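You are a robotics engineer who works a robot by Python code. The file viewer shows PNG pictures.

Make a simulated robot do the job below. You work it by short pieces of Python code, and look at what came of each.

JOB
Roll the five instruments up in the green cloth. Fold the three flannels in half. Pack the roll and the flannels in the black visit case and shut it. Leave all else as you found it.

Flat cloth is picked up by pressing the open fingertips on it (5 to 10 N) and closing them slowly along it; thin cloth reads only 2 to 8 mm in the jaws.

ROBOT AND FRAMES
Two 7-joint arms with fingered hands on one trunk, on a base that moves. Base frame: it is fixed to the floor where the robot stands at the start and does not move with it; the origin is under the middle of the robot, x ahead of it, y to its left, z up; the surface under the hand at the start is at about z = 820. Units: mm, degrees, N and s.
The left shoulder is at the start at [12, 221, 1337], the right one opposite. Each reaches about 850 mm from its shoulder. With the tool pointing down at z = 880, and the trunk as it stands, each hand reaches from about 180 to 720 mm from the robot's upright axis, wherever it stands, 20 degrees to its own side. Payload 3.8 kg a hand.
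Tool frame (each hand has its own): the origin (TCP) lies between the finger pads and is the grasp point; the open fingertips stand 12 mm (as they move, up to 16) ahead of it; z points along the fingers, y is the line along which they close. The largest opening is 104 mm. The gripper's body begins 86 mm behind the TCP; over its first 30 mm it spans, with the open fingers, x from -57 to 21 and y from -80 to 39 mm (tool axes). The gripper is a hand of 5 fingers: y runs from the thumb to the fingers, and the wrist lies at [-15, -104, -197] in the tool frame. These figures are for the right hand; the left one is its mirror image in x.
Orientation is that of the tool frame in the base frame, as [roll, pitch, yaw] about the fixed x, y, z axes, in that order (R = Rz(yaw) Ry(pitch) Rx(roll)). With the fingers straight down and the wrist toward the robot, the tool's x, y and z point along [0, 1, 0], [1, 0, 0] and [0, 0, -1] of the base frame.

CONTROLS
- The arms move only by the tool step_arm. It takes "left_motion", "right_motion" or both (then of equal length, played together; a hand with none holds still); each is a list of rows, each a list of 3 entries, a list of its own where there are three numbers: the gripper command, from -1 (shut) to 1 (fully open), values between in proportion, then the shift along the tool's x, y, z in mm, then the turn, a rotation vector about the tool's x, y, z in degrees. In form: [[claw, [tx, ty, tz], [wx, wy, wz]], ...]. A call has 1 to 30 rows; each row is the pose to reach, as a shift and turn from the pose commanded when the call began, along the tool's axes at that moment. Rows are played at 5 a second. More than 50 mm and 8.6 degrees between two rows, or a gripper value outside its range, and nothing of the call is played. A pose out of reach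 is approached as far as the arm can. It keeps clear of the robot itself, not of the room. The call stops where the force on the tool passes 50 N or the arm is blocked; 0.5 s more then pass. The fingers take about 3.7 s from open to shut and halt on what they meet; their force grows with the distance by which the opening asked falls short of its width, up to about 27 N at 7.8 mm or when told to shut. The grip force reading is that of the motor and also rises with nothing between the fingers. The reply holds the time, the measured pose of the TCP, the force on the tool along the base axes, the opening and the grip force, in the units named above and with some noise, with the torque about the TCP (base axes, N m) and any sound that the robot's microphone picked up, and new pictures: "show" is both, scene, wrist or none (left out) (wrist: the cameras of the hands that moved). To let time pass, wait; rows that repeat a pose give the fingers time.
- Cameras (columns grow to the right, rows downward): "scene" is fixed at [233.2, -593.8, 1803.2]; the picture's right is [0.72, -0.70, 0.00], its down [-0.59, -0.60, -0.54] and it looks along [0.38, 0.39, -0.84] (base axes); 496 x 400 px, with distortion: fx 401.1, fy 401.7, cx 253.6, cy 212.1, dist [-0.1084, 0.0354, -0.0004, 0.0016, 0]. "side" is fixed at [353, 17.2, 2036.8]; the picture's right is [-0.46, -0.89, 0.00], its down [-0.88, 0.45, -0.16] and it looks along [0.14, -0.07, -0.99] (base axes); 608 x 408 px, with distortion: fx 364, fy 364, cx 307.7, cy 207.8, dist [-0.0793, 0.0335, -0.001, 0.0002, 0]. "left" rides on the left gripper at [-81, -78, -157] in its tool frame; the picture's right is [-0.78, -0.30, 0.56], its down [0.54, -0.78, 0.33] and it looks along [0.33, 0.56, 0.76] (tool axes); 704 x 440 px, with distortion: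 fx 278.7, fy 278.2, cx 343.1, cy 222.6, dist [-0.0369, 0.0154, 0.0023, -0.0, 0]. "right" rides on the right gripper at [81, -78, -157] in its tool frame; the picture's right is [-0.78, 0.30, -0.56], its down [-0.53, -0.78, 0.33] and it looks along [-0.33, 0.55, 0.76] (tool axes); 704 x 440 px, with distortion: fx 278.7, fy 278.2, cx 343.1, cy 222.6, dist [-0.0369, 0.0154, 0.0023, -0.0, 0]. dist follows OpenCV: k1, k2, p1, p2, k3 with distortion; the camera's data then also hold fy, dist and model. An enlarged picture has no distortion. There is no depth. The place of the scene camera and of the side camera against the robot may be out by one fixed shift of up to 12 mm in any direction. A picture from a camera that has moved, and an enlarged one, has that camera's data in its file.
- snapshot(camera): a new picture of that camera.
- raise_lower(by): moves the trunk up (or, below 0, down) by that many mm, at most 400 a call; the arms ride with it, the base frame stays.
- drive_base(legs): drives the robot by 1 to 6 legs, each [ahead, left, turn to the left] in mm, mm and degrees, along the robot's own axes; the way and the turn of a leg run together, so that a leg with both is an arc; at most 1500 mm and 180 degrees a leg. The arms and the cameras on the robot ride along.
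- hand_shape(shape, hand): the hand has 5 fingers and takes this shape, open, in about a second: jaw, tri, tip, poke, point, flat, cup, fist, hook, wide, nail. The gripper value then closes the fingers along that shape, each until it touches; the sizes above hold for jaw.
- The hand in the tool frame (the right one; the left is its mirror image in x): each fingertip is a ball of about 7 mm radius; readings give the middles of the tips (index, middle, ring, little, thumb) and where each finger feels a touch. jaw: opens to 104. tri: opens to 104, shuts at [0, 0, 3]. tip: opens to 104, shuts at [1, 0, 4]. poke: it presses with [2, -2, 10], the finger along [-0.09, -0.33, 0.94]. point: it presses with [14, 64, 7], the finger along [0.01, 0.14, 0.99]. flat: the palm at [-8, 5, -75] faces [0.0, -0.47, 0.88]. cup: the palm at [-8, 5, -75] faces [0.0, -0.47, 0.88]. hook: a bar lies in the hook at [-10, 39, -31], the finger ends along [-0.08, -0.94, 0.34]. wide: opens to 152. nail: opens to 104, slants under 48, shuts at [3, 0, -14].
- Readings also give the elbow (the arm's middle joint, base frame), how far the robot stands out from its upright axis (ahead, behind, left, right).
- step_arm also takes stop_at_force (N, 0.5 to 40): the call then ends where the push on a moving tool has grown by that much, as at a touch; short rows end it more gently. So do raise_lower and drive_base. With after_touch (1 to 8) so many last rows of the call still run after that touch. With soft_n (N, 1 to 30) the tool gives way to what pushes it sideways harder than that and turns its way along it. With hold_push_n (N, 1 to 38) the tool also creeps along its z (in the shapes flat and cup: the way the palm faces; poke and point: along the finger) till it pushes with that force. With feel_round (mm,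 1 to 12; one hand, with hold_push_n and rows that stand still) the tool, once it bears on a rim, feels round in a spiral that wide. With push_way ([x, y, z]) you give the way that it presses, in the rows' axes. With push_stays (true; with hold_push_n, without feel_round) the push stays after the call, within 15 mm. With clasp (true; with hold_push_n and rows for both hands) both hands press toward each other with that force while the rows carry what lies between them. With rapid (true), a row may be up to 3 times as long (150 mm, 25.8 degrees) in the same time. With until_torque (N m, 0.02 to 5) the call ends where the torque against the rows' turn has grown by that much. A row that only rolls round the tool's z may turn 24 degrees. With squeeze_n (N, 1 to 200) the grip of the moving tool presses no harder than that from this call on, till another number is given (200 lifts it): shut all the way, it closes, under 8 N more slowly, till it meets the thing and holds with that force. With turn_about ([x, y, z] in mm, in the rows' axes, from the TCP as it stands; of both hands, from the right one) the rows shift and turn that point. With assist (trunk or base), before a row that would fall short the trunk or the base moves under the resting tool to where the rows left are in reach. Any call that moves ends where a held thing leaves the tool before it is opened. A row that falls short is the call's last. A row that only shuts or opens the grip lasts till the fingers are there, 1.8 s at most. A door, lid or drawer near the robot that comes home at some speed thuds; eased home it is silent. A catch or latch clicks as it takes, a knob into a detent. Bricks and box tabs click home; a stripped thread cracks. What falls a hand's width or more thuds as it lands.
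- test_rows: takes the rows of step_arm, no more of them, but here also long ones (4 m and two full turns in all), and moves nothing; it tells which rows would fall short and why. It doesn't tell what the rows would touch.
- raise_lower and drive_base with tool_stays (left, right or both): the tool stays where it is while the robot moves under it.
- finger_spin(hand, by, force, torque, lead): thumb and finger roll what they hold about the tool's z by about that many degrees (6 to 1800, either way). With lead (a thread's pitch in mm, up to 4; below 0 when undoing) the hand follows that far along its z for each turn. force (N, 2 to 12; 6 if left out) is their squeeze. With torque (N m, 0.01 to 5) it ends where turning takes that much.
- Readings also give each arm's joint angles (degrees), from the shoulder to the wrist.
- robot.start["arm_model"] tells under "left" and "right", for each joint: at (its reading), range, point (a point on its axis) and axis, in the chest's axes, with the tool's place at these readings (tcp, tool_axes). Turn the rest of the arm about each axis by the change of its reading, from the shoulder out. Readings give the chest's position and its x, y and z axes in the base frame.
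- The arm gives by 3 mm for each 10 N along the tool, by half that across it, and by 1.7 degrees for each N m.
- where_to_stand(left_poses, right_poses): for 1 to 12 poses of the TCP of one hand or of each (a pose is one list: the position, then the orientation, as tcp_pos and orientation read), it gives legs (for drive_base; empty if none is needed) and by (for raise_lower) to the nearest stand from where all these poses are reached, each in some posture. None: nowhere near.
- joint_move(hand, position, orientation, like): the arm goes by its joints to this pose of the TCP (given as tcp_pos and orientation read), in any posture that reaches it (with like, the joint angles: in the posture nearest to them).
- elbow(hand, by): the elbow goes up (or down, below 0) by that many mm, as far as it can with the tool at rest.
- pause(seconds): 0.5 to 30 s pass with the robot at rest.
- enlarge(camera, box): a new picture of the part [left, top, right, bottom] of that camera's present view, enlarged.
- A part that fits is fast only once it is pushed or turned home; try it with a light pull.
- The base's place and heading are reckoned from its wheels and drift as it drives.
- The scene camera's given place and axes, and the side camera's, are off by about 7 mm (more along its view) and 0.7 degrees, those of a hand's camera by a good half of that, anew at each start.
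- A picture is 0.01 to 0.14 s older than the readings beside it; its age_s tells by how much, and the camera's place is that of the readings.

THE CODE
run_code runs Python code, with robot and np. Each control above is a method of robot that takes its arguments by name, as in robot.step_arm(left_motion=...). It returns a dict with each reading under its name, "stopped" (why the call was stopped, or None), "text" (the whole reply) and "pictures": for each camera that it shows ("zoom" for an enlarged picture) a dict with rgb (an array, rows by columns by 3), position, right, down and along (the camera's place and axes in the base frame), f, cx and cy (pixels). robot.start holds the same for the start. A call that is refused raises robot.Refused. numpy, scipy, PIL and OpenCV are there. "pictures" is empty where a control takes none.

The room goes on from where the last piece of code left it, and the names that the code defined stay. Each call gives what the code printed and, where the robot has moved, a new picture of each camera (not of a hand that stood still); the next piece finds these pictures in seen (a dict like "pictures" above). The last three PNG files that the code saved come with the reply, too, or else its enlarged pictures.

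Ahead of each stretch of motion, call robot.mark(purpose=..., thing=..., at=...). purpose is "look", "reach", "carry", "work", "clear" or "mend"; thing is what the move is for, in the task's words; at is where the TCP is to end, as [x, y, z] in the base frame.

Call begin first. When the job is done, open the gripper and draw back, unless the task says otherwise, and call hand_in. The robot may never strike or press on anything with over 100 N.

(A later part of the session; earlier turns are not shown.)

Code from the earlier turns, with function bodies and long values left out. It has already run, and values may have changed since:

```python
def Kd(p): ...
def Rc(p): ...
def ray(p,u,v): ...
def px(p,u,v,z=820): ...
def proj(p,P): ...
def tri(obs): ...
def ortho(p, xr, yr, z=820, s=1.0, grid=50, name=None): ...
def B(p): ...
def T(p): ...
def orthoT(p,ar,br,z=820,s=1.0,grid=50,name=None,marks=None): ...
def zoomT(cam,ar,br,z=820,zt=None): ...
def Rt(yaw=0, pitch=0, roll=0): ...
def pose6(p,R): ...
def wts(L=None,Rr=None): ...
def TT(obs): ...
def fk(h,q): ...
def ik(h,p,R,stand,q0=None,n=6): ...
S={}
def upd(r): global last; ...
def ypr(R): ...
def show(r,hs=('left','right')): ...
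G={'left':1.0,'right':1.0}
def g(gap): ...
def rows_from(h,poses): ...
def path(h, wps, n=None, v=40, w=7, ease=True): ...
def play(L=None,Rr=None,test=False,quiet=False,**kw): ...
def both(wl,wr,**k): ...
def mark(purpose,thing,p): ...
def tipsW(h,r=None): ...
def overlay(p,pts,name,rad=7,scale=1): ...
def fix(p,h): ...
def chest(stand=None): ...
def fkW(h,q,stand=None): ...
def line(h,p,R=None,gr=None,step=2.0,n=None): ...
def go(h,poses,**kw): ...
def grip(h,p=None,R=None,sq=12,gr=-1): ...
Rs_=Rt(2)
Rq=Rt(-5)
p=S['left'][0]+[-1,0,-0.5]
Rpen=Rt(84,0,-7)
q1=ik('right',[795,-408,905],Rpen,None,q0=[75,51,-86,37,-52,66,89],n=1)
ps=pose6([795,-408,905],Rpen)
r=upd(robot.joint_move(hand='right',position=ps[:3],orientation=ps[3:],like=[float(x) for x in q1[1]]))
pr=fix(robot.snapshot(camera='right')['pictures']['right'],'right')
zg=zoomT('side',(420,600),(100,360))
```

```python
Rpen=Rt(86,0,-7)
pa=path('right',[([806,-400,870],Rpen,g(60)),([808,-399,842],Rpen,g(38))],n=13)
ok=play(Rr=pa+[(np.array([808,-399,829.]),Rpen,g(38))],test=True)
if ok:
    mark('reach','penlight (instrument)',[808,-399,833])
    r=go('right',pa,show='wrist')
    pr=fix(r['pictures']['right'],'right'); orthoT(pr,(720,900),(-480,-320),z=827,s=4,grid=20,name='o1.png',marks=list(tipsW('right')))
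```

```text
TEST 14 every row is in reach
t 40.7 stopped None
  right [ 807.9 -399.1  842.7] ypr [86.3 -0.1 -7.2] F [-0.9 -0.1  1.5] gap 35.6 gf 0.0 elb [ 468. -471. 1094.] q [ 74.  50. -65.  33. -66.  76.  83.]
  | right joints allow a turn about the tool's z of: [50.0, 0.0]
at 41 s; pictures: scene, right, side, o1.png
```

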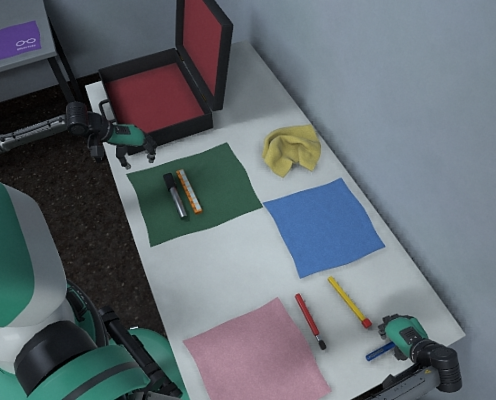

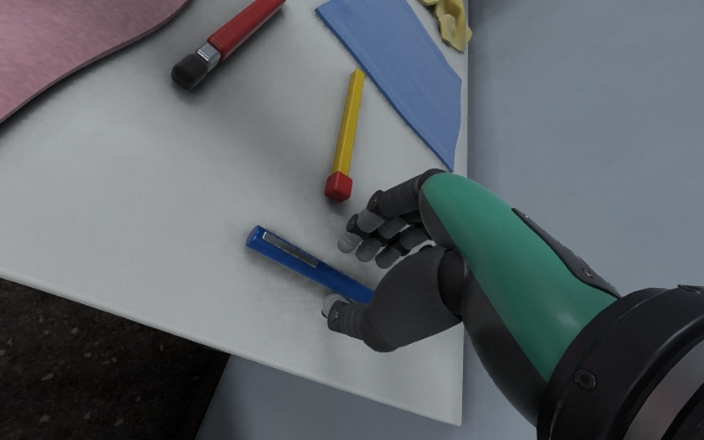

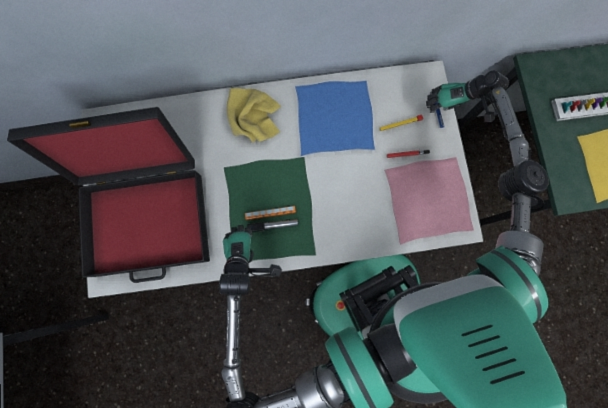

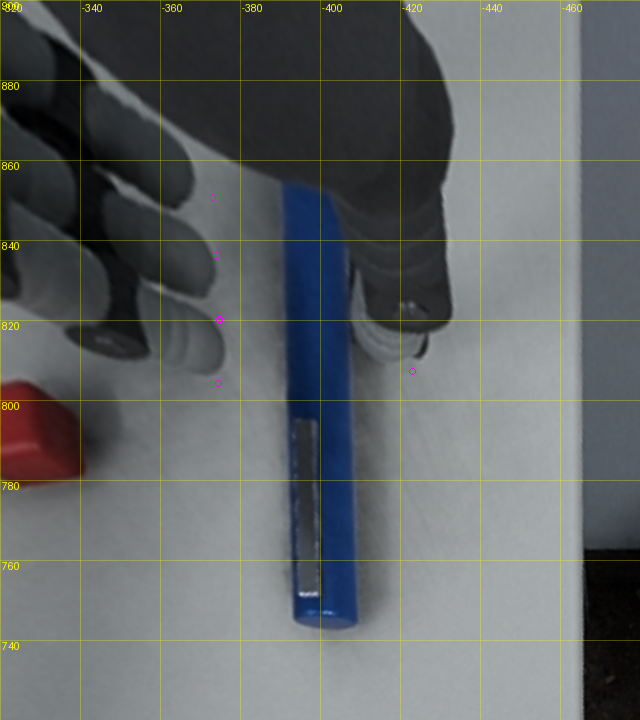

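```python
r=go('right',line('right',[808,-399.5,838],Rpen,n=2)+[(np.array([808,-399.5,z]),Rpen,G['right']) for z in np.arange(836.5,825,-1.3)],stop_at_force=2.5)
zc=S['right'][0][2]
r=grip('right',[808,-399.5,zc+1.8],Rpen,sq=10)
```

```text
t 43.0 stopped stopped in row 9 (right hand): the force on the tool changed by as much as was asked; the commanded pose now lies on the row's line, as far along as the tool got
  right [ 808.4 -399.1  832.3] ypr [85.9 -0.  -7. ] F [ 0.3 -0.1  0.8] gap 37.5 gf 0.1 elb [ 470. -463. 1091.] q [ 74.  49. -65.  30. -66.  76.  82.]
  | right_touch: [[8.4, 27.4, 12.1], -, -, -, -]
  | right joints allow a turn about the tool's z of: [50.0, 0.0]
  | stopped in row 9 (right hand): the force on the tool changed by as much as was asked; the commanded pose now lies on the row's line, as far along as the tool got
t 44.8 stopped None
  right [ 808.1 -400.1  834.5] ypr [85.9 -0.  -7. ] F [0.1 0.1 0.2] gap 9.8 gf 10.2 elb [ 470. -465. 1092.] q [ 74.  49. -65.  31. -66.  76.  82.]
  | right_touch: [[6.0, 6.0, 4.4], [-10.5, 6.0, 6.0], [-30.0, 5.9, 6.9], -, [0.0, -10.1, 4.1]]
[[5.8, 10.8, 4.0], [-10.9, 12.7, 4.2], [-26.4, 8.3, -0.6], [-41.0, 7.2, -12.7], [1.1, -15.8, 2.6]]
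at 45 s; pictures: scene, right, side
```

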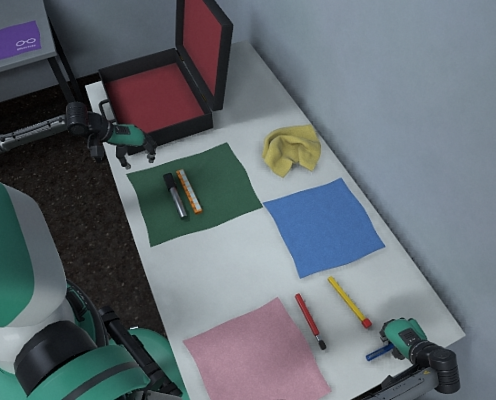

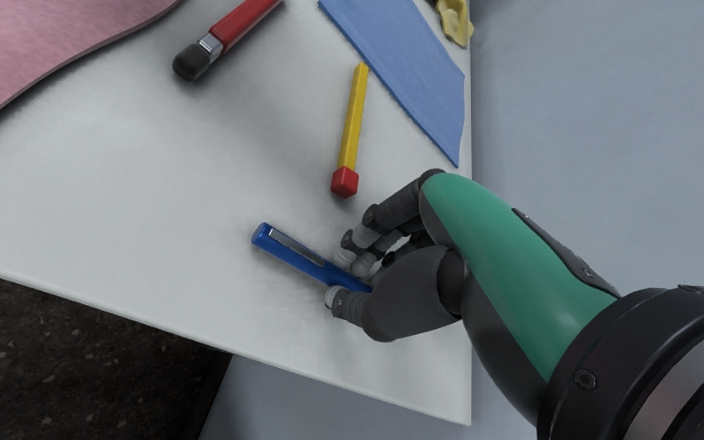

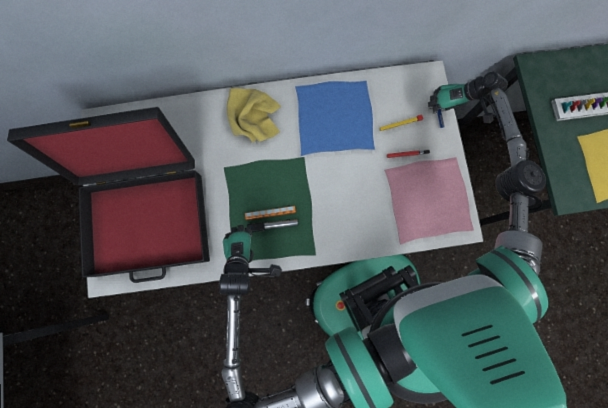

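```python
qr=[60,20,-70,80,30,-90,70]; ql=[30,50,-30,110,45,-65,20]
for st in [(110,-10,19),(110,25,19),(120,40,12)]:
    print(st)
    for nm,h,p,R in [('yel','right',[779,-255,834],Rt(9)),('red','right',[664,-255,834],Rt(-2)),('place','right',[505,245,850],Rt(0,0,-7)),('flapR','right',[395,145,834],Rt(15)),('flapR2','right',[545,145,850],Rt(15,-30)),
                     ('flapL','left',[395,345,834],Rt(-15)),('flapL2','left',[545,345,850],Rt(-15,-30)),('roll0','left',[500,240,850],Rt(0,40)),('roll1','left',[680,240,850],Rt(0,-45))]:
        print('  ',nm,ik(h,p,R,st,q0=qr if h=='right' else ql,n=2))
```

```text
(110, -10, 19)
   yel (np.float64(0.0), array([ 31.,  66., -28.,  90.,  53., -54.,  27.]), array([ 382., -427., 1055.]))
   red (np.float64(0.0), array([ 27.,  93., -45., 119.,  41., -49.,  72.]), array([ 341., -474., 1164.]))
   place (np.float64(0.0), array([  70.,   -4.,  -84.,   83.,   27., -107.,   94.]), array([ 453.,  -71., 1037.]))
   flapR (np.float64(0.0), array([  58.,   16.,  -89.,  124.,   15., -110.,   97.]), array([ 454., -182.,  982.]))
   flapR2 (np.float64(0.0), array([  63.,   17.,  -63.,   90.,   50., -100.,   64.]), array([ 477., -181., 1015.]))
   flapL (np.float64(0.0), array([ 24.,  90., -44., 132.,  59., -35.,  19.]), array([  11.,  499., 1148.]))
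   flapL2 (np.float64(0.0), array([ 63.,  36., -55.,  83.,  61., -91.,   2.]), array([ 237.,  429., 1039.]))
   roll0 (np.float64(0.0), array([-10.,  38., -24., 130., -24., -28.,  50.]), array([-18., 362., 930.]))
   roll1 (np.float64(34.0), array([ 88.,  -9., -89.,  11.,  86., -83.,   2.]), array([ 371.,  232., 1121.]))
(110, 25, 19)
   yel (np.float64(0.0), array([ 27.,  70., -25.,  88.,  58., -50.,  22.]), array([ 373., -403., 1066.]))
   red (np.float64(0.0), array([ 31.,  98., -52., 118.,  43., -42.,  71.]), array([ 329., -442., 1187.]))
   place (np.float64(0.0), array([  62.,    1.,  -77.,   92.,   17., -112.,   89.]), array([ 448.,  -68., 1001.]))
   flapR (np.float64(0.0), array([  46.,   22.,  -82.,  131.,    5., -112.,   88.]), array([ 422., -190.,  947.]))
   flapR2 (np.float64(0.0), array([  57.,   21.,  -57.,   97.,   47., -104.,   61.]), array([ 464., -173.,  994.]))
   flapL (np.float64(0.0), array([ 21.,  85., -40., 136.,  51., -41.,  26.]), array([  18.,  533., 1123.]))
   flapL2 (np.float64(0.0), array([ 64.,  34., -58.,  85.,  61., -92.,   7.]), array([ 245.,  457., 1037.]))
   roll0 (np.float64(0.0), array([ -6.,  38., -32., 131., -32., -34.,  57.]), array([ -3., 398., 925.]))
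   roll1 (np.float64(33.0), array([ 87., -13., -79.,  11.,  76., -84.,   5.]), array([ 371.,  252., 1121.]))
(120, 40, 12)
   yel (np.float64(0.0), array([ 38.,  59., -31.,  84.,  54., -55.,  16.]), array([ 364., -383., 1038.]))
   red (np.float64(0.0), array([ 25.,  87., -39., 115.,  45., -48.,  59.]), array([ 303., -444., 1137.]))
   place (np.float64(0.0), array([  30.,  -17.,  -55.,   91.,  -29., -107.,   55.]), array([305., -34., 919.]))
   flapR (np.float64(0.0), array([  20.,   13.,  -68.,  131.,  -18., -107.,   60.]), array([ 292., -190.,  883.]))
   flapR2 (np.float64(0.0), array([  63.,   18.,  -66.,   94.,   52., -100.,   61.]), array([ 463., -177., 1014.]))
   flapL (np.float64(9.0), array([ 121.,  102., -144.,  141.,   49.,  -41.,   25.]), array([  27.,  542., 1123.]))
   flapL2 (np.float64(0.0), array([ 60.,  46., -57.,  97.,  64., -90.,  14.]), array([ 259.,  495., 1044.]))
   roll0 (np.float64(0.0), array([-17.,  41., -28., 136., -43., -37.,  67.]), array([ 15., 430., 943.]))
   roll1 (np.float64(8.0), array([ 86.,  -7., -75.,  11.,  73., -89.,   6.]), array([ 408.,  261., 1117.]))
at 45 s; pictures: none, as the robot has not moved
```

```python
mark('carry','penlight (instrument)',[505,235,850])
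pa=path('right',[([805,-399,862],Rpen,-1),([765,-365,895],Rt(68,0,-7),-1),([620,-170,905],Rt(15,0,-7),-1),([580,-80,905],Rt(3,0,-7),-1)])
if play(Rr=pa,test=True):
    r=go('right',pa)
    if r['right_finger_gap']>5:
        r=upd(robot.drive_base(legs=[[49,129,0]])); show(r); print(r['robot x, y, heading'])
        pr=fix(robot.snapshot(camera='right')['pictures']['right'],'right'); orthoT(pr,(440,700),(-60,360),z=834,s=2.5,grid=20,name='o1.png')
        orthoT(pr,(500,660),(-40,180),z=S['right'][0][2]-6,s=4,grid=20,name='o2.png',marks=list(tipsW('right')))
```

```text
TEST 17 right hand would fall short: row 12, 13, 14, 15, 16, 17 (row 12: joint 5, 7 at its end (1 is at the shoulder); short by 32.0 mm and 6.0 degrees; another posture of the arm reaches the last pose; with assist the robot looks for a place from which the rows are in reach)
at 45 s; pictures: scene, side
```

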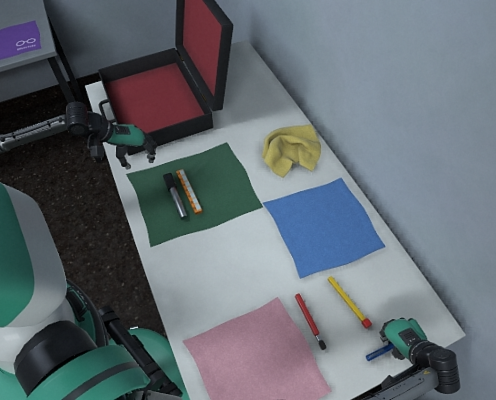

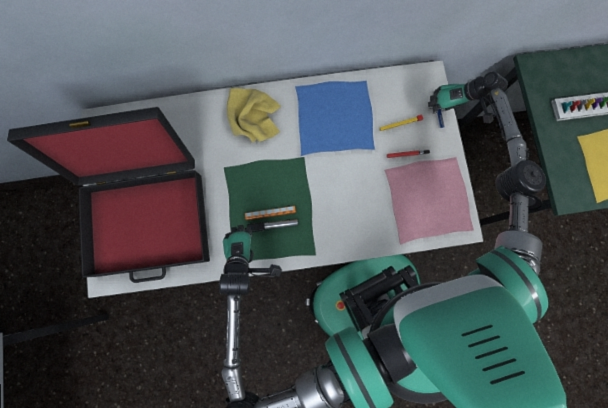

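```python
Rpl=Rt(3,0,-7)
q1=ik('right',[585,-80,910],Rpl,None,q0=[60,20,-70,90,35,-90,75],n=1); print(q1)
q0=ik('right',[795,-395,900],Rt(80,0,-7),None,q0=last['right_joint angles'],n=1); print(q0)
for s in np.linspace(0,1,11):
    P,R,pts=fkW('right',q0[1]+(q1[1]-q0[1])*s); print(P.round(0),ypr(R),pts[3].round(0))
```

```text
(np.float64(0.0), array([  65.,   34.,  -67.,  117.,   29., -107.,   77.]), array([ 473., -398., 1037.]))
(np.float64(0.0), array([ 71.,  61., -58.,  54., -71.,  73., 101.]), array([ 439., -518., 1106.]))
[ 797. -396.  899.] [79.8 -0.1 -7.3] [ 440. -517. 1106.]
[ 840. -297.  931.] [ 80.   14.7 -17.9] [ 446. -506. 1099.]
[ 863. -213.  976.] [ 78.5  29.5 -24.8] [ 452. -495. 1091.]
[ 873. -150. 1019.] [ 72.8  43.2 -26.2] [ 457. -484. 1084.]
[ 873. -108. 1050.] [ 59.1  53.4 -18.9] [ 461. -472. 1077.]
[ 865.  -82. 1058.] [36.7 56.7 -2.5] [ 465. -460. 1070.]
[ 844.  -65. 1044.] [16.5 51.2 11.6] [ 468. -448. 1063.]
[ 806.  -53. 1011.] [ 5.9 40.  15.8] [ 470. -436. 1056.]
[748. -48. 969.] [ 2.2 26.7 12.5] [ 472. -423. 1050.]
[670. -54. 932.] [ 2.1 12.9  4.5] [ 473. -410. 1043.]
[584. -78. 910.] [ 3.5 -0.2 -6.7] [ 473. -397. 1037.]
at 45 s; pictures: none, as the robot has not moved
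```

```python
mark('carry','penlight (instrument)',[505,235,850])
r=go('right',path('right',[([806,-399,860],Rpen,-1),([790,-390,900],Rt(78,0,-7),-1)],v=25))
if r['right_finger_gap']>5:
    ps=pose6([600,-90,910],Rpl)
    r=upd(robot.joint_move(hand='right',position=ps[:3],orientation=ps[3:],like=[float(x) for x in q1[1]])); show(r,['right'])
    if r['right_finger_gap']>5 and not r['stopped']:
        r=upd(robot.drive_base(legs=[[49,129,0]])); show(r); print(r['robot x, y, heading'])
        pr=fix(robot.snapshot(camera='right')['pictures']['right'],'right'); orthoT(pr,(440,700),(-60,360),z=834,s=2.5,grid=20,name='o1.png')
        orthoT(pr,(520,680),(-40,180),z=S['right'][0][2]-6,s=4,grid=20,name='o2.png',marks=list(tipsW('right')))
```

```text
t 46.5 stopped None
  right [ 789.8 -389.7  899.6] ypr [78.3 -0.  -6.9] F [ 0.1 -0.1 -0.6] gap 9.7 gf 10.0 elb [ 433. -528. 1114.] q [ 73.  64. -65.  59. -67.  69. 104.]
  | right_touch: [[6.1, 6.4, 3.9], [-9.4, 7.4, 6.9], -, -, [-0.1, -7.3, 3.9]]
  | right joints allow a turn about the tool's z of: [40.0, -30.0]
Traceback (most recent call last):
  File "code30", line 6, in <module>
    r=upd(robot.joint_move(hand='right',position=ps[:3],orientation=ps[3:],like=[float(x) for x in q1[1]])); show(r,['right'])
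          ~~~~~~~~~~~~~~~~^^^^^^^^^^^^^^^^^^^^^^^^^^^^^^^^^^^^^^^^^^^^^^^^^^^^^^^^^^^^^^^^^^^^^^^^^^^^^^^^
Refused: it found no way there; nothing moved
at 47 s; pictures: scene, right, side
```

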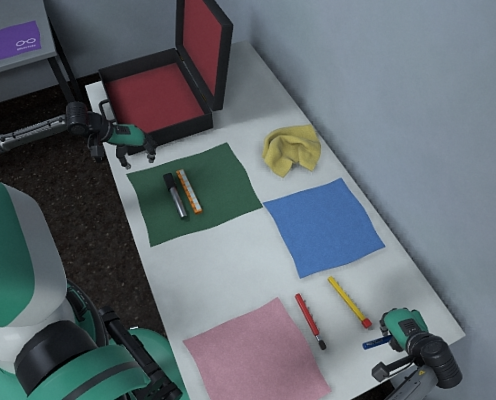

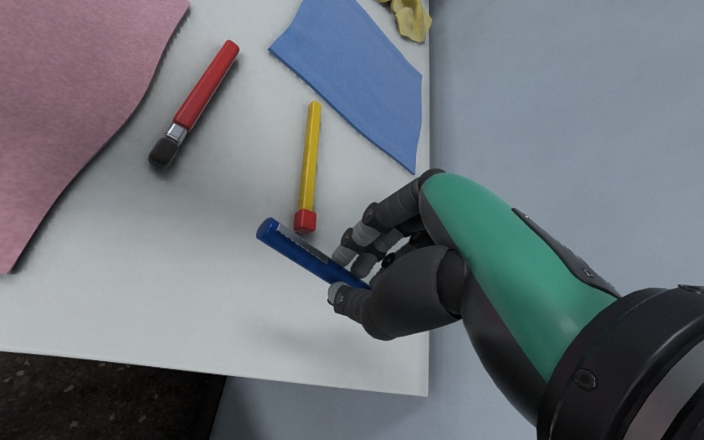

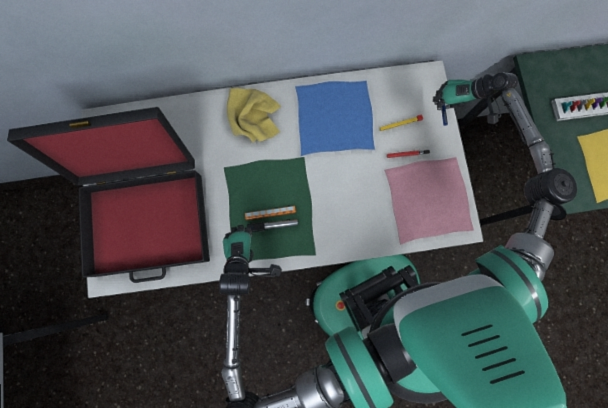

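```python
q0=np.array(last['right_joint angles']); p0=S['right'][0]
def dev(q1,p1):
    d=0; amax=0; zmin=1e9
    for s in np.linspace(0,1,15):
        P=fkW('right',q0+(q1-q0)*s)[0]; t=np.clip((P-p0)@(p1-p0)/((p1-p0)@(p1-p0)),0,1); d=max(d,np.linalg.norm(P-p0-t*(p1-p0))); amax=max(amax,P[0]); zmin=min(zmin,P[2])
    return round(d),round(amax),round(zmin)
for p1,R in [([600,-90,910],Rpl),([700,-100,950],Rt(10,20,-7)),([720,-150,960],Rt(15,25,-7)),([680,-80,960],Rt(10,25,-7)),([740,-120,980],Rt(15,30,-7))]:
    q=ik('right',p1,R,None,q0=[65,40,-65,105,15,-70,85],n=1); print(p1,q,dev(q[1],np.array(p1,float)))
for mid,Rm in [([770,-230,950],Rt(45,42,-7)),([760,-240,950],Rt(35,45,0)),([760,-240,940],Rt(30,35,0)),([780,-230,980],Rt(40,55,0))]:
    pa=path('right',[(mid,Rm,-1),([600,-90,910],Rpl,-1)]); play(Rr=pa,test=True)
```

```text
[600, -90, 910] (np.float64(0.0), array([  68.,   37.,  -70.,  116.,   32., -104.,   78.]), array([ 477., -410., 1052.])) (260, 863, 900)
[700, -100, 950] (np.float64(0.0), array([ 64.,  42., -64., 113.,  13., -87.,  67.]), array([ 465., -437., 1045.])) (189, 867, 900)
[720, -150, 960] (np.float64(0.0), array([ 49.,  50., -48., 119.,   9., -75.,  57.]), array([ 427., -486., 1025.])) (158, 854, 900)
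[680, -80, 960] (np.float64(0.0), array([ 61.,  38., -63., 117.,   4., -91.,  68.]), array([ 462., -422., 1028.])) (185, 857, 900)
[740, -120, 980] (np.float64(0.0), array([ 55.,  46., -52., 114.,   5., -74.,  60.]), array([ 444., -462., 1027.])) (143, 861, 900)
TEST 20 every row is in reach
TEST 21 every row is in reach
TEST 18 right hand would fall short: row 12, 13, 14, 15, 16, 17, 18 (row 12: joint 5, 7 at its end (1 is at the shoulder); short by 5.0 mm and 1.0 degrees; another posture of the arm reaches the last pose; with assist the robot looks for a place from which the rows are in reach)
TEST 23 every row is in reach
at 47 s; pictures: scene, side
```

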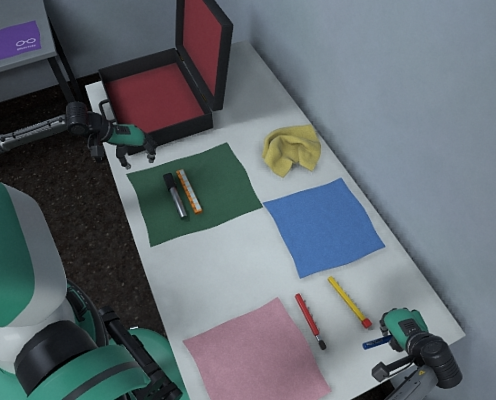

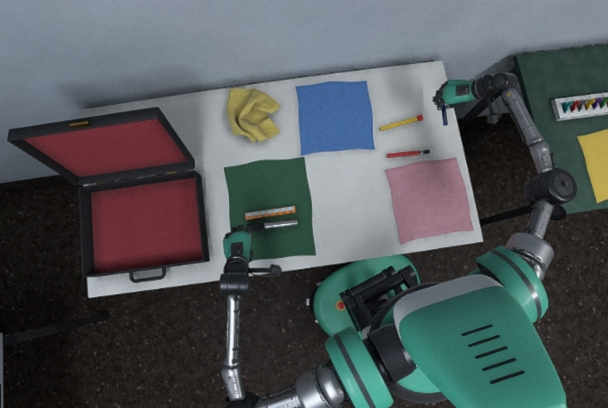

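```python
pa=path('right',[([770,-230,950],Rt(42,47,-5),-1),([600,-60,910],Rpl,-1)])
if play(Rr=pa,test=True):
    r=go('right',pa)
    if r['right_finger_gap']>5 and not r['stopped']:
        r=upd(robot.drive_base(legs=[[49,129,0]])); show(r); print(r['robot x, y, heading'])
        pr=fix(robot.snapshot(camera='right')['pictures']['right'],'right'); orthoT(pr,(440,700),(-60,360),z=834,s=2.5,grid=20,name='o1.png')
        orthoT(pr,(520,680),(-40,180),z=S['right'][0][2]-6,s=4,grid=20,name='o2.png',marks=list(tipsW('right')))
```

```text
TEST 21 every row is in reach
t 51.2 stopped None
  right [600.7 -59.6 909.9] ypr [ 2.8 -0.  -6.9] F [ 1.   0.2 -2.1] gap 7.8 gf 10.4 elb [ 482. -380. 1049.] q [  69.   31.  -70.  111.   30. -105.   78.]
  | right_touch: [[5.9, 7.0, 4.1], [-10.1, 5.7, 7.5], -, -, [1.4, -7.9, 5.3]]
  | right joints allow a turn about the tool's z of: [100.0, -230.0]
t 53.1 stopped None
  left [425.9 447.8 945.9] ypr [ 0.  -0.1  0.2] F [-0.1 -0.3  0.2] gap 48.2 gf 0.1 elb [  -3.  494. 1099.] q [ -6.  76.  15. 124.  73. -62.  12.]
  right [605.2  77.3 910.9] ypr [ 2.8  0.1 -6.8] F [ 0.9  0.3 -2. ] gap 8.3 gf 9.6 elb [ 486. -242. 1049.] q [  69.   31.  -70.  111.   30. -105.   78.]
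  | right_touch: [[4.4, 6.2, 4.0], [-9.7, 7.4, 8.9], -, -, [1.1, -8.7, 4.7]]
[98.7, -37.9, -0.1]
at 53 s; pictures: scene, right, left, side, o1.png, o2.png
```

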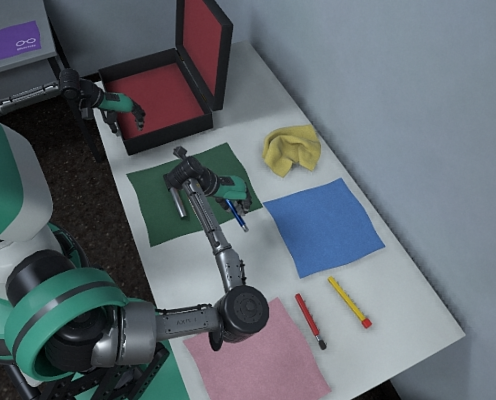

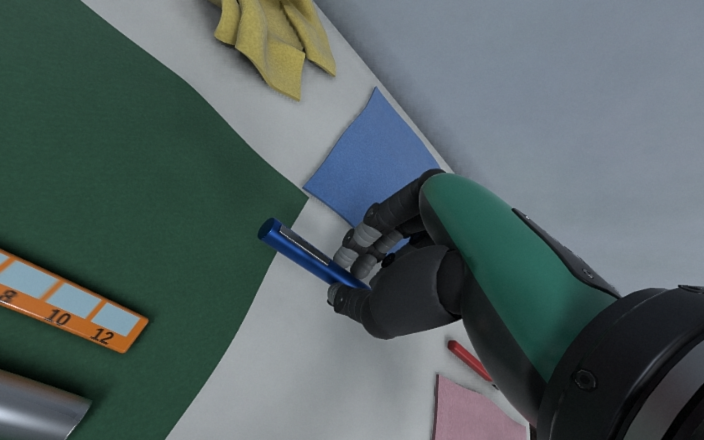

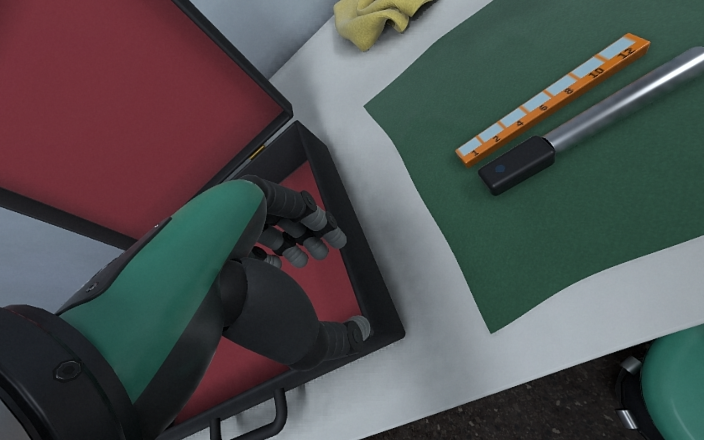

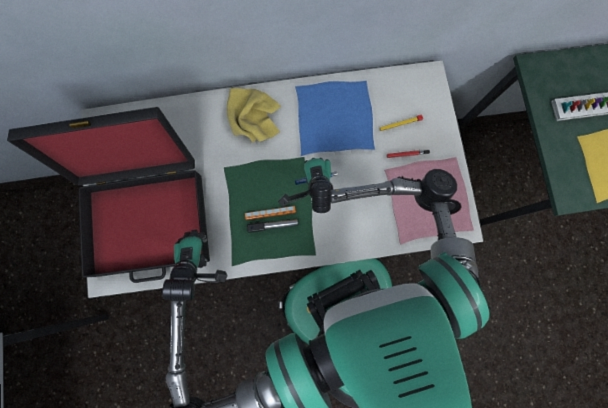

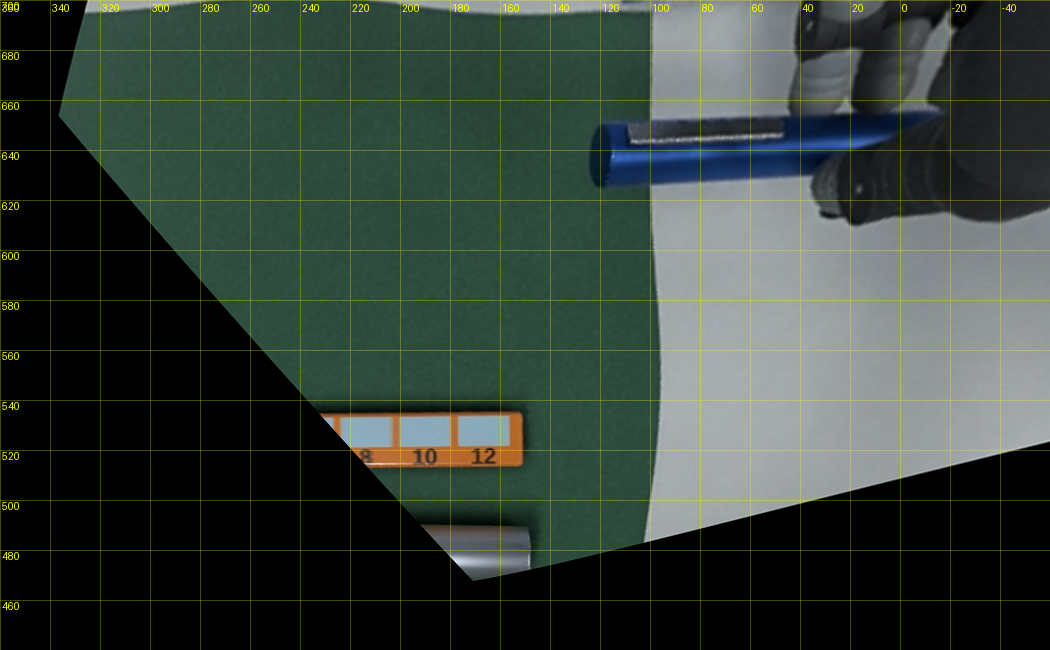

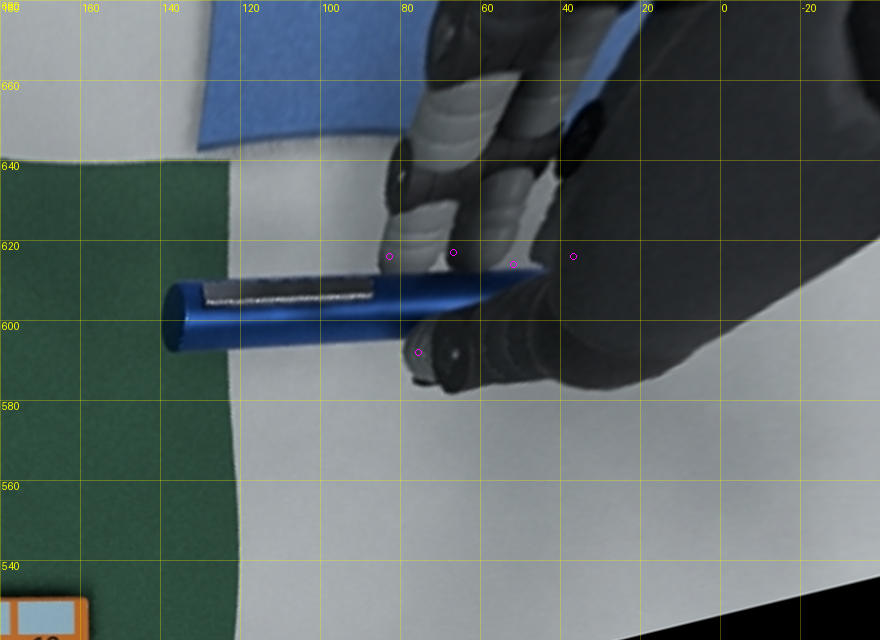

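```python
za=robot.enlarge(camera='side',box=[275,150,355,205])['pictures']['zoom']; zb=robot.enlarge(camera='scene',box=[195,170,275,240])['pictures']['zoom']; zc_=fix(robot.enlarge(camera='right',box=[230,190,400,320])['pictures']['zoom'],'right')
```

```text
at 53 s; pictures: 101_zoom.png, 102_zoom.png, 103_zoom.png
```

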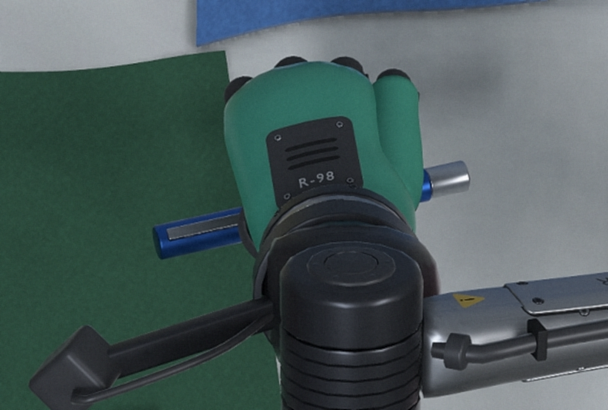

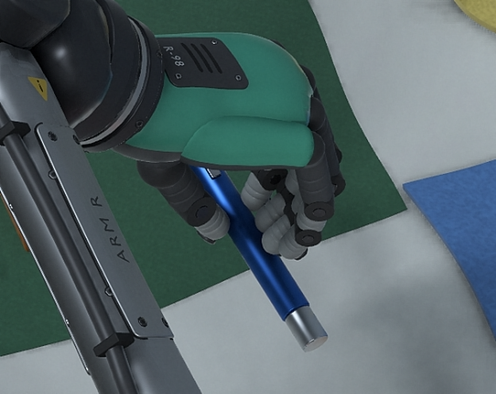

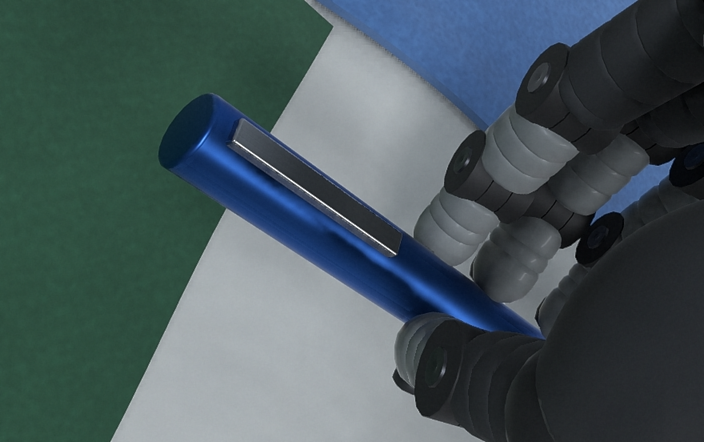

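```python
OFF={'side':np.array([0.,7,0]),'scene':np.array([-10.5,2.5,0])}
def fixF(p,c):
    p=dict(p); p['position']=np.array(p['position'])+B(OFF[c]); return p
e1=TT([(fixF(za,'side'),156,243),(zc_,186,130)]); e2=TT([(fixF(za,'side'),469,176),(fixF(zb,'scene'),315,344)])
print(e1,e2,np.linalg.norm(e1[0]-e2[0]),S['right'][0])
```

```text
(array([595., 139., 916.]), [1.0, 2.6]) (array([611.,   1., 896.]), [1.2, 1.3]) 140.356688476182 [605.1906914   77.34466396 910.9       ]
at 53 s; pictures: none, as the robot has not moved
```

```python
Rq=Rt(-4.5,-5,-13)
pa=path('right',[([535,205,895],Rt(-3,-3,-11),-1),([505.5,233,864],Rq,-1)],v=30)
if play(Rr=pa+[(np.array([505.5,233,845.]),Rq,-1)],test=True):
    r=go('right',pa,show='wrist')
    pr=fix(r['pictures']['right'],'right'); orthoT(pr,(440,580),(140,360),z=836,s=4,grid=20,name='o1.png')
    orthoT(pr,(440,580),(140,360),z=S['right'][0][2]-4,s=4,grid=20,name='o2.png',marks=list(tipsW('right')))
```

```text
TEST 11 every row is in reach
t 55.5 stopped None
  right [506.1 233.5 863.3] ypr [ -4.6  -4.9 -13. ] F [ 0.9  0.5 -2.1] gap 8.3 gf 9.6 elb [ 463.  -55. 1087.] q [  82.   -5.  -90.   78.   46. -107.   98.]
  | right_touch: [[5.5, 5.9, 3.7], [-10.2, 7.2, 7.9], -, -, [0.3, -9.4, 4.9]]
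  | right joints allow a turn about the tool's z of: [40.0, -160.0]
at 56 s; pictures: scene, right, side, o1.png, o2.png
```

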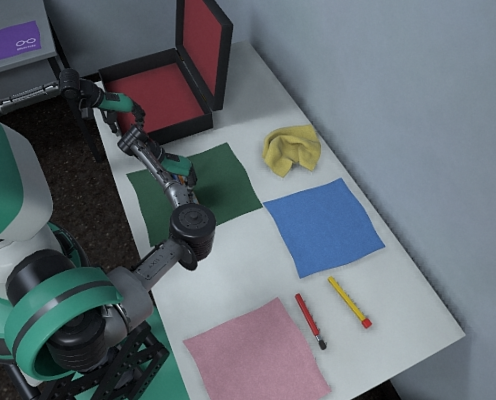

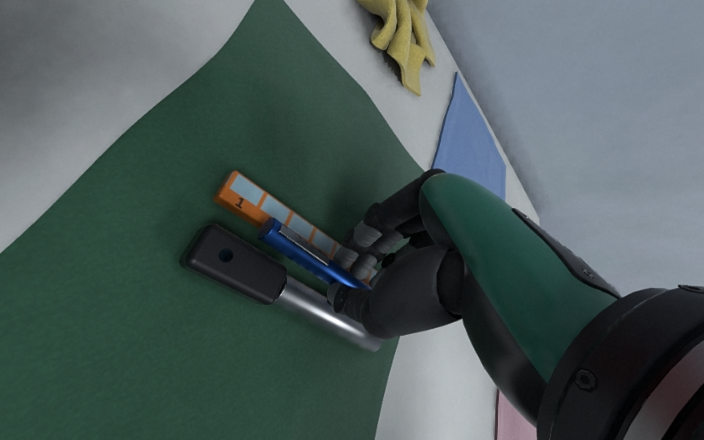

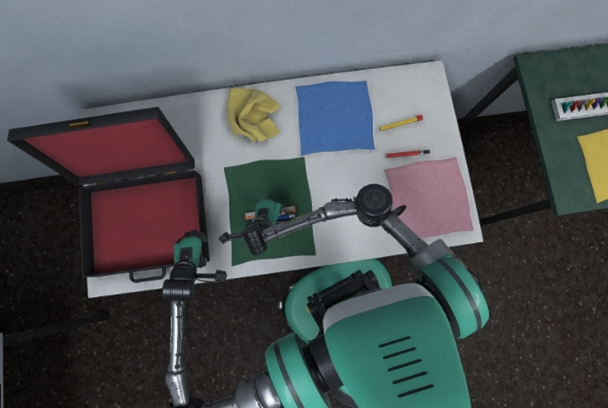

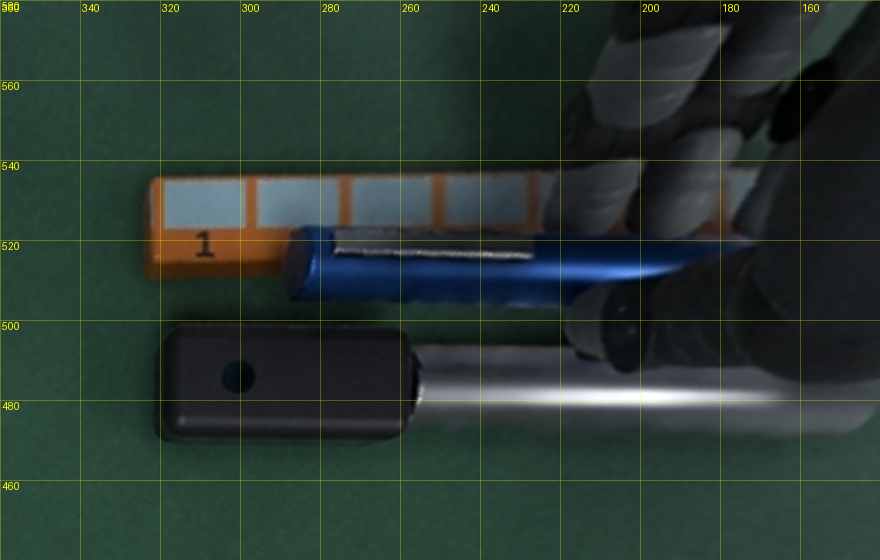

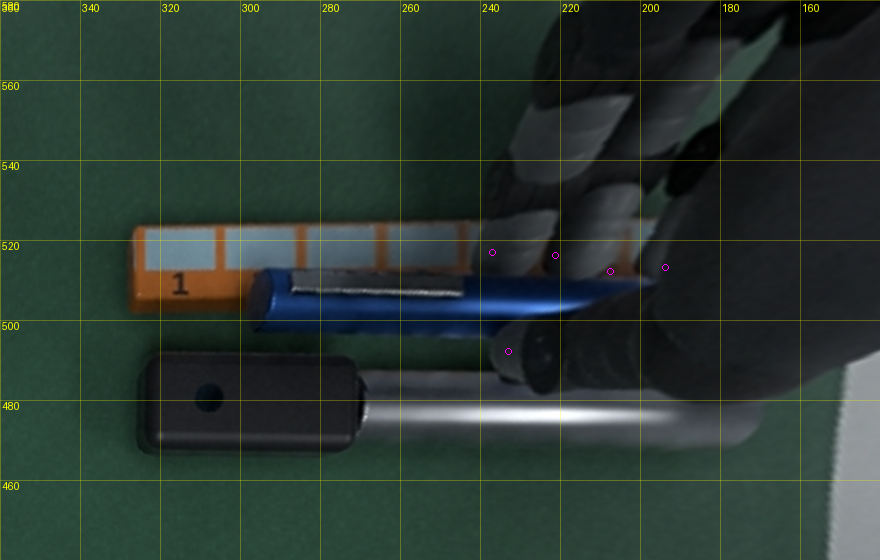

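```python
Rq=Rt(-4,-5,-13)
r=go('right',line('right',[506.5,233,856],Rq,n=2)+[(np.array([506.5,233,z]),Rq,-1) for z in np.arange(854.5,844,-1.3)],stop_at_force=1.5)
mark('clear','penlight (instrument)',[506,233,875])
p=S['right'][0]+[0,0,2.5]
r=go('right',[(p,Rq,g(22)),(p,Rq,g(22))],show='wrist')
```

```text
t 57.7 stopped stopped in row 8 (right hand): the force on the tool changed by as much as was asked; the commanded pose now lies on the row's line, as far along as the tool got
  right [506.6 233.5 851.3] ypr [ -3.8  -5.1 -13. ] F [-0.1 -0.  -0.1] gap 5.9 gf 9.8 elb [ 463.  -56. 1082.] q [  80.   -5.  -91.   77.   45. -106.   98.]
  | right joints allow a turn about the tool's z of: [40.0, -160.0]
  | stopped in row 8 (right hand): the force on the tool changed by as much as was asked; the commanded pose now lies on the row's line, as far along as the tool got
t 58.5 stopped None
  right [506.2 233.  852.9] ypr [ -4.3  -5.1 -13.1] F [-0.1  0.2 -0.1] gap 21.3 gf 0.0 elb [ 463.  -56. 1082.] q [  80.   -5.  -91.   78.   45. -106.   98.]
  | right joints allow a turn about the tool's z of: [40.0, -160.0]
at 59 s; pictures: scene, right, side
```

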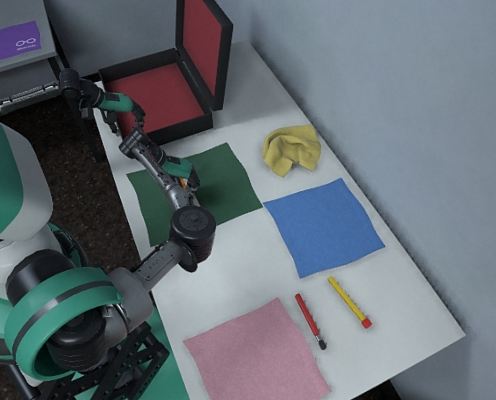

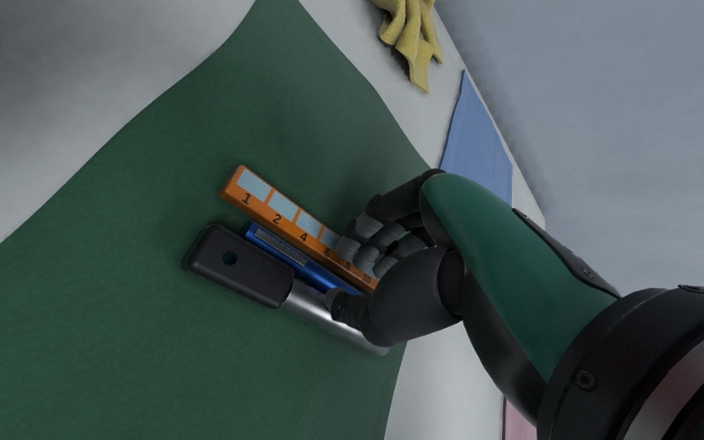

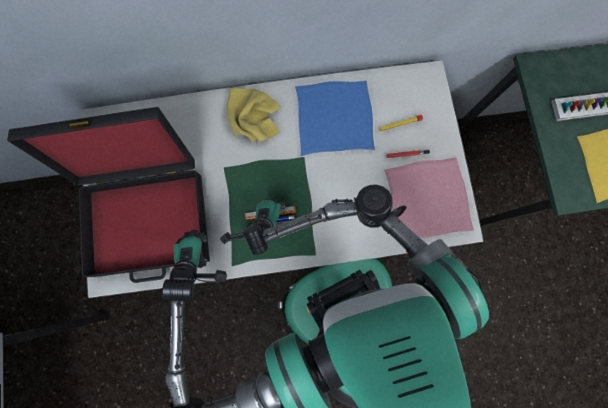

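```python
Rr_=Rt(-1.5)
mark('reach','red lens brush (instrument)',[664,-253,833])
pa=path('right',[([507,230,880],Rq,g(24)),([540,140,905],Rt(-3,-2,-8),g(30)),([650,-215,890],Rr_,g(38)),([664,-253,846],Rr_,g(38))])
if play(Rr=pa+[(np.array([664,-253,830.]),Rr_,g(38))],test=True):
    r=go('right',pa,show='wrist')
    pr=fix(r['pictures']['right'],'right'); orthoT(pr,(600,820),(-360,-150),z=830,s=4,grid=20,name='o1.png',marks=list(tipsW('right')))
zg=zoomT('side',(420,600),(100,360)); orthoT(fixF(zg,'side'),(420,600),(100,360),z=832,s=3,grid=20,name='o2.png')
```

```text
TEST 19 every row is in reach
t 62.7 stopped None
  right [ 665.  -252.9  846.5] ypr [-1.5 -0.  -0. ] F [ 0.4 -0.2  0.2] gap 37.0 gf 0.0 elb [ 328. -472. 1156.] q [ 84.  92. -98. 119.  44. -50.  67.]
  | right joints allow a turn about the tool's z of: [130.0, -200.0]
at 63 s; pictures: scene, right, side, o1.png, o2.png
```

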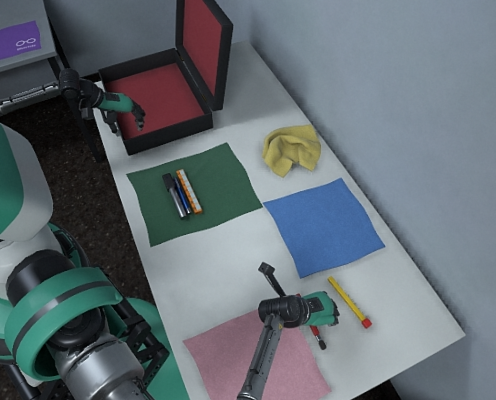

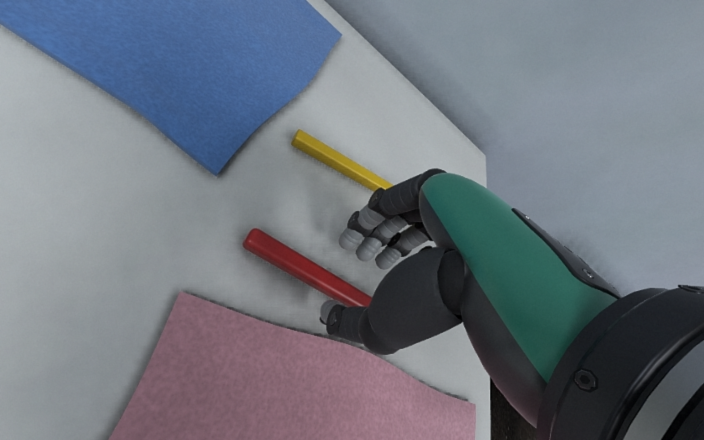

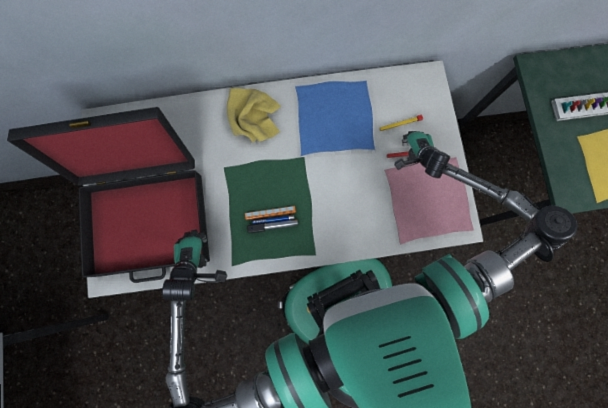

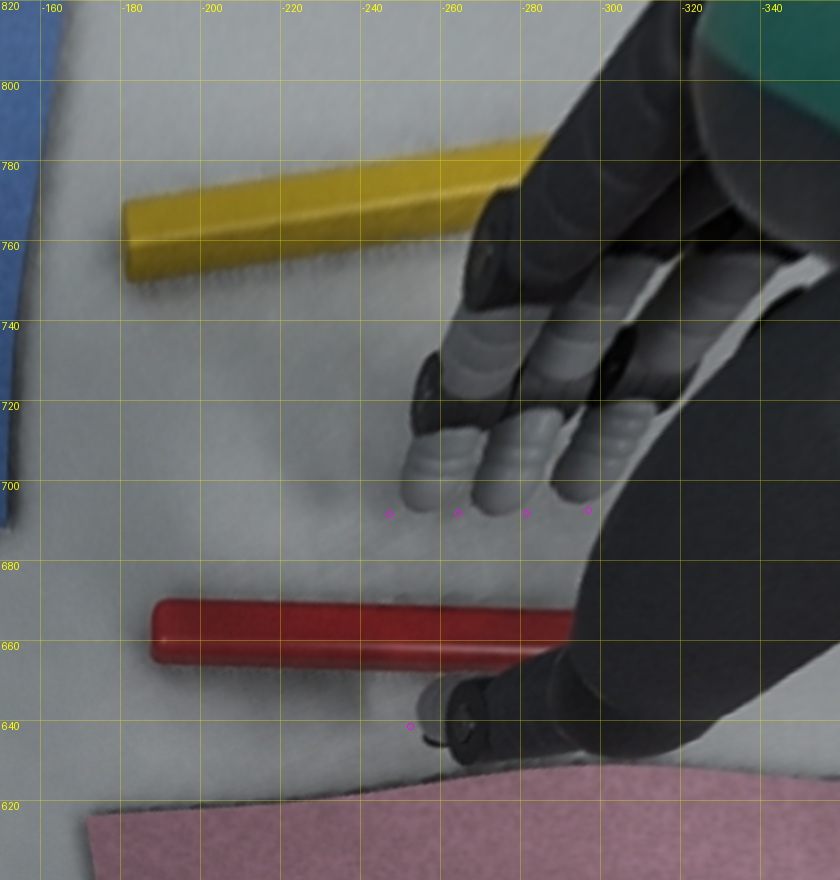

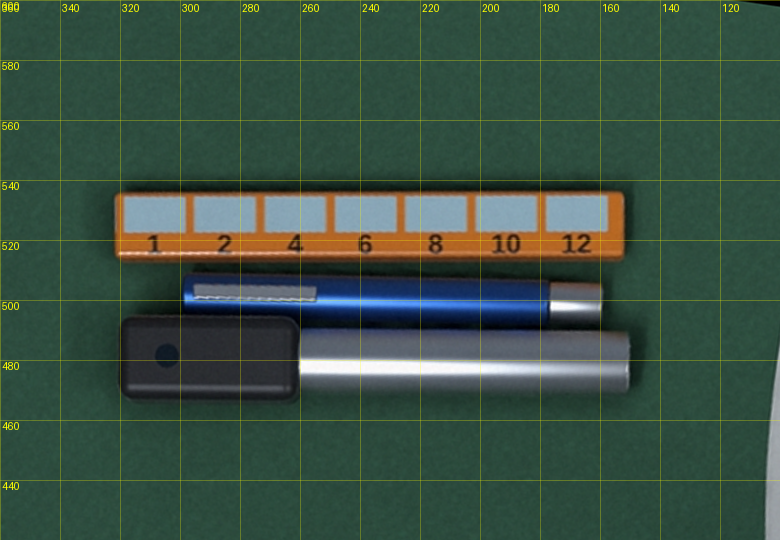

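```python
def touchdown(h,xy,R,z0,z1,gr=None,f=2.5,n0=2,dz=1.3,**kw):
    gr=G[h] if gr is None else gr
    return go(h,line(h,[xy[0],xy[1],z0],R,gr,n=n0)+[(np.array([xy[0],xy[1],z]),R,gr) for z in np.arange(z0-dz,z1,-dz)],stop_at_force=f,**kw)
r=touchdown('right',[662,-254],Rr_,836.5,826,gr=g(32),n0=3)
r=grip('right',[662,-254,S['right'][0][2]+1.8],Rr_,sq=10)
if r['right_finger_gap']>5:
    mark('carry','red lens brush (instrument)',[526,245,848])
    pa=path('right',[([661,-252,858],Rr_,-1),([645,-190,890],Rr_,-1),([540,190,892],Rt(-1),-1),([526,246,864],Rt(-1),-1)])
    if play(Rr=pa+[(np.array([526,246,845.]),Rt(-1),-1)],test=True):
        r=go('right',pa,show='wrist'); print(r['right_fingertips'])
        pr=fix(r['pictures']['right'],'right'); orthoT(pr,(440,580),(140,360),z=836,s=4,grid=20,name='o1.png')
        orthoT(pr,(440,580),(140,360),z=S['right'][0][2]-3,s=4,grid=20,name='o2.png',marks=list(tipsW('right')))
```

```text
t 65.4 stopped stopped in row 11 (right hand): the force on the tool changed by as much as was asked; the commanded pose now lies on the row's line, as far along as the tool got
  right [ 662.3 -253.2  830.1] ypr [-1.5 -0.  -0. ] F [ 0.1 -0.4  0.7] gap 32.8 gf 0.1 elb [ 332. -470. 1154.] q [ 82.  92. -99. 118.  41. -49.  69.]
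  | right_touch: [-, -, -, -, [3.8, -27.0, 12.5]]
  | right joints allow a turn about the tool's z of: [130.0, -30.0]
  | stopped in row 11 (right hand): the force on the tool changed by as much as was asked; the commanded pose now lies on the row's line, as far along as the tool got
t 67.1 stopped None
  right [ 662.1 -254.2  832. ] ypr [-1.5 -0.  -0. ] F [-0.1 -0.   0. ] gap 8.3 gf 9.9 elb [ 330. -471. 1154.] q [ 82.  92. -99. 118.  41. -49.  69.]
  | right_touch: [[6.3, 6.5, 4.2], [-9.5, 3.2, 4.6], [-25.5, 0.9, 0.2], -, [0.6, -7.8, 3.0]]
[[5.2, 11.9, 4.9], [-10.4, 8.6, 4.3], [-27.1, 6.0, -0.1], [-43.2, 6.7, -11.9], [1.1, -13.8, 1.9]]
TEST 19 every row is in reach
t 71.2 stopped None
  right [523.8 245.4 864.1] ypr [-0.9  0.1 -0.2] F [-0.1 -0.1 -0.1] gap 7.3 gf 10.2 elb [ 482.  -89. 1093.] q [ 84.   2. -94.  88.  41. -97. 106.]
  | right_touch: [[6.9, 7.0, 3.9], [-9.1, 3.9, 3.8], [-26.9, 0.8, -0.5], -, [-1.5, -9.1, 3.2]]
  | right joints allow a turn about the tool's z of: [60.0, -180.0]
[[6.8, 11.9, 3.8], [-10.4, 8.6, 4.3], [-27.1, 6.0, -0.1], [-43.2, 6.7, -11.9], [-0.4, -14.6, 3.2]]
at 71 s; pictures: scene, right, side, o1.png, o2.png
```

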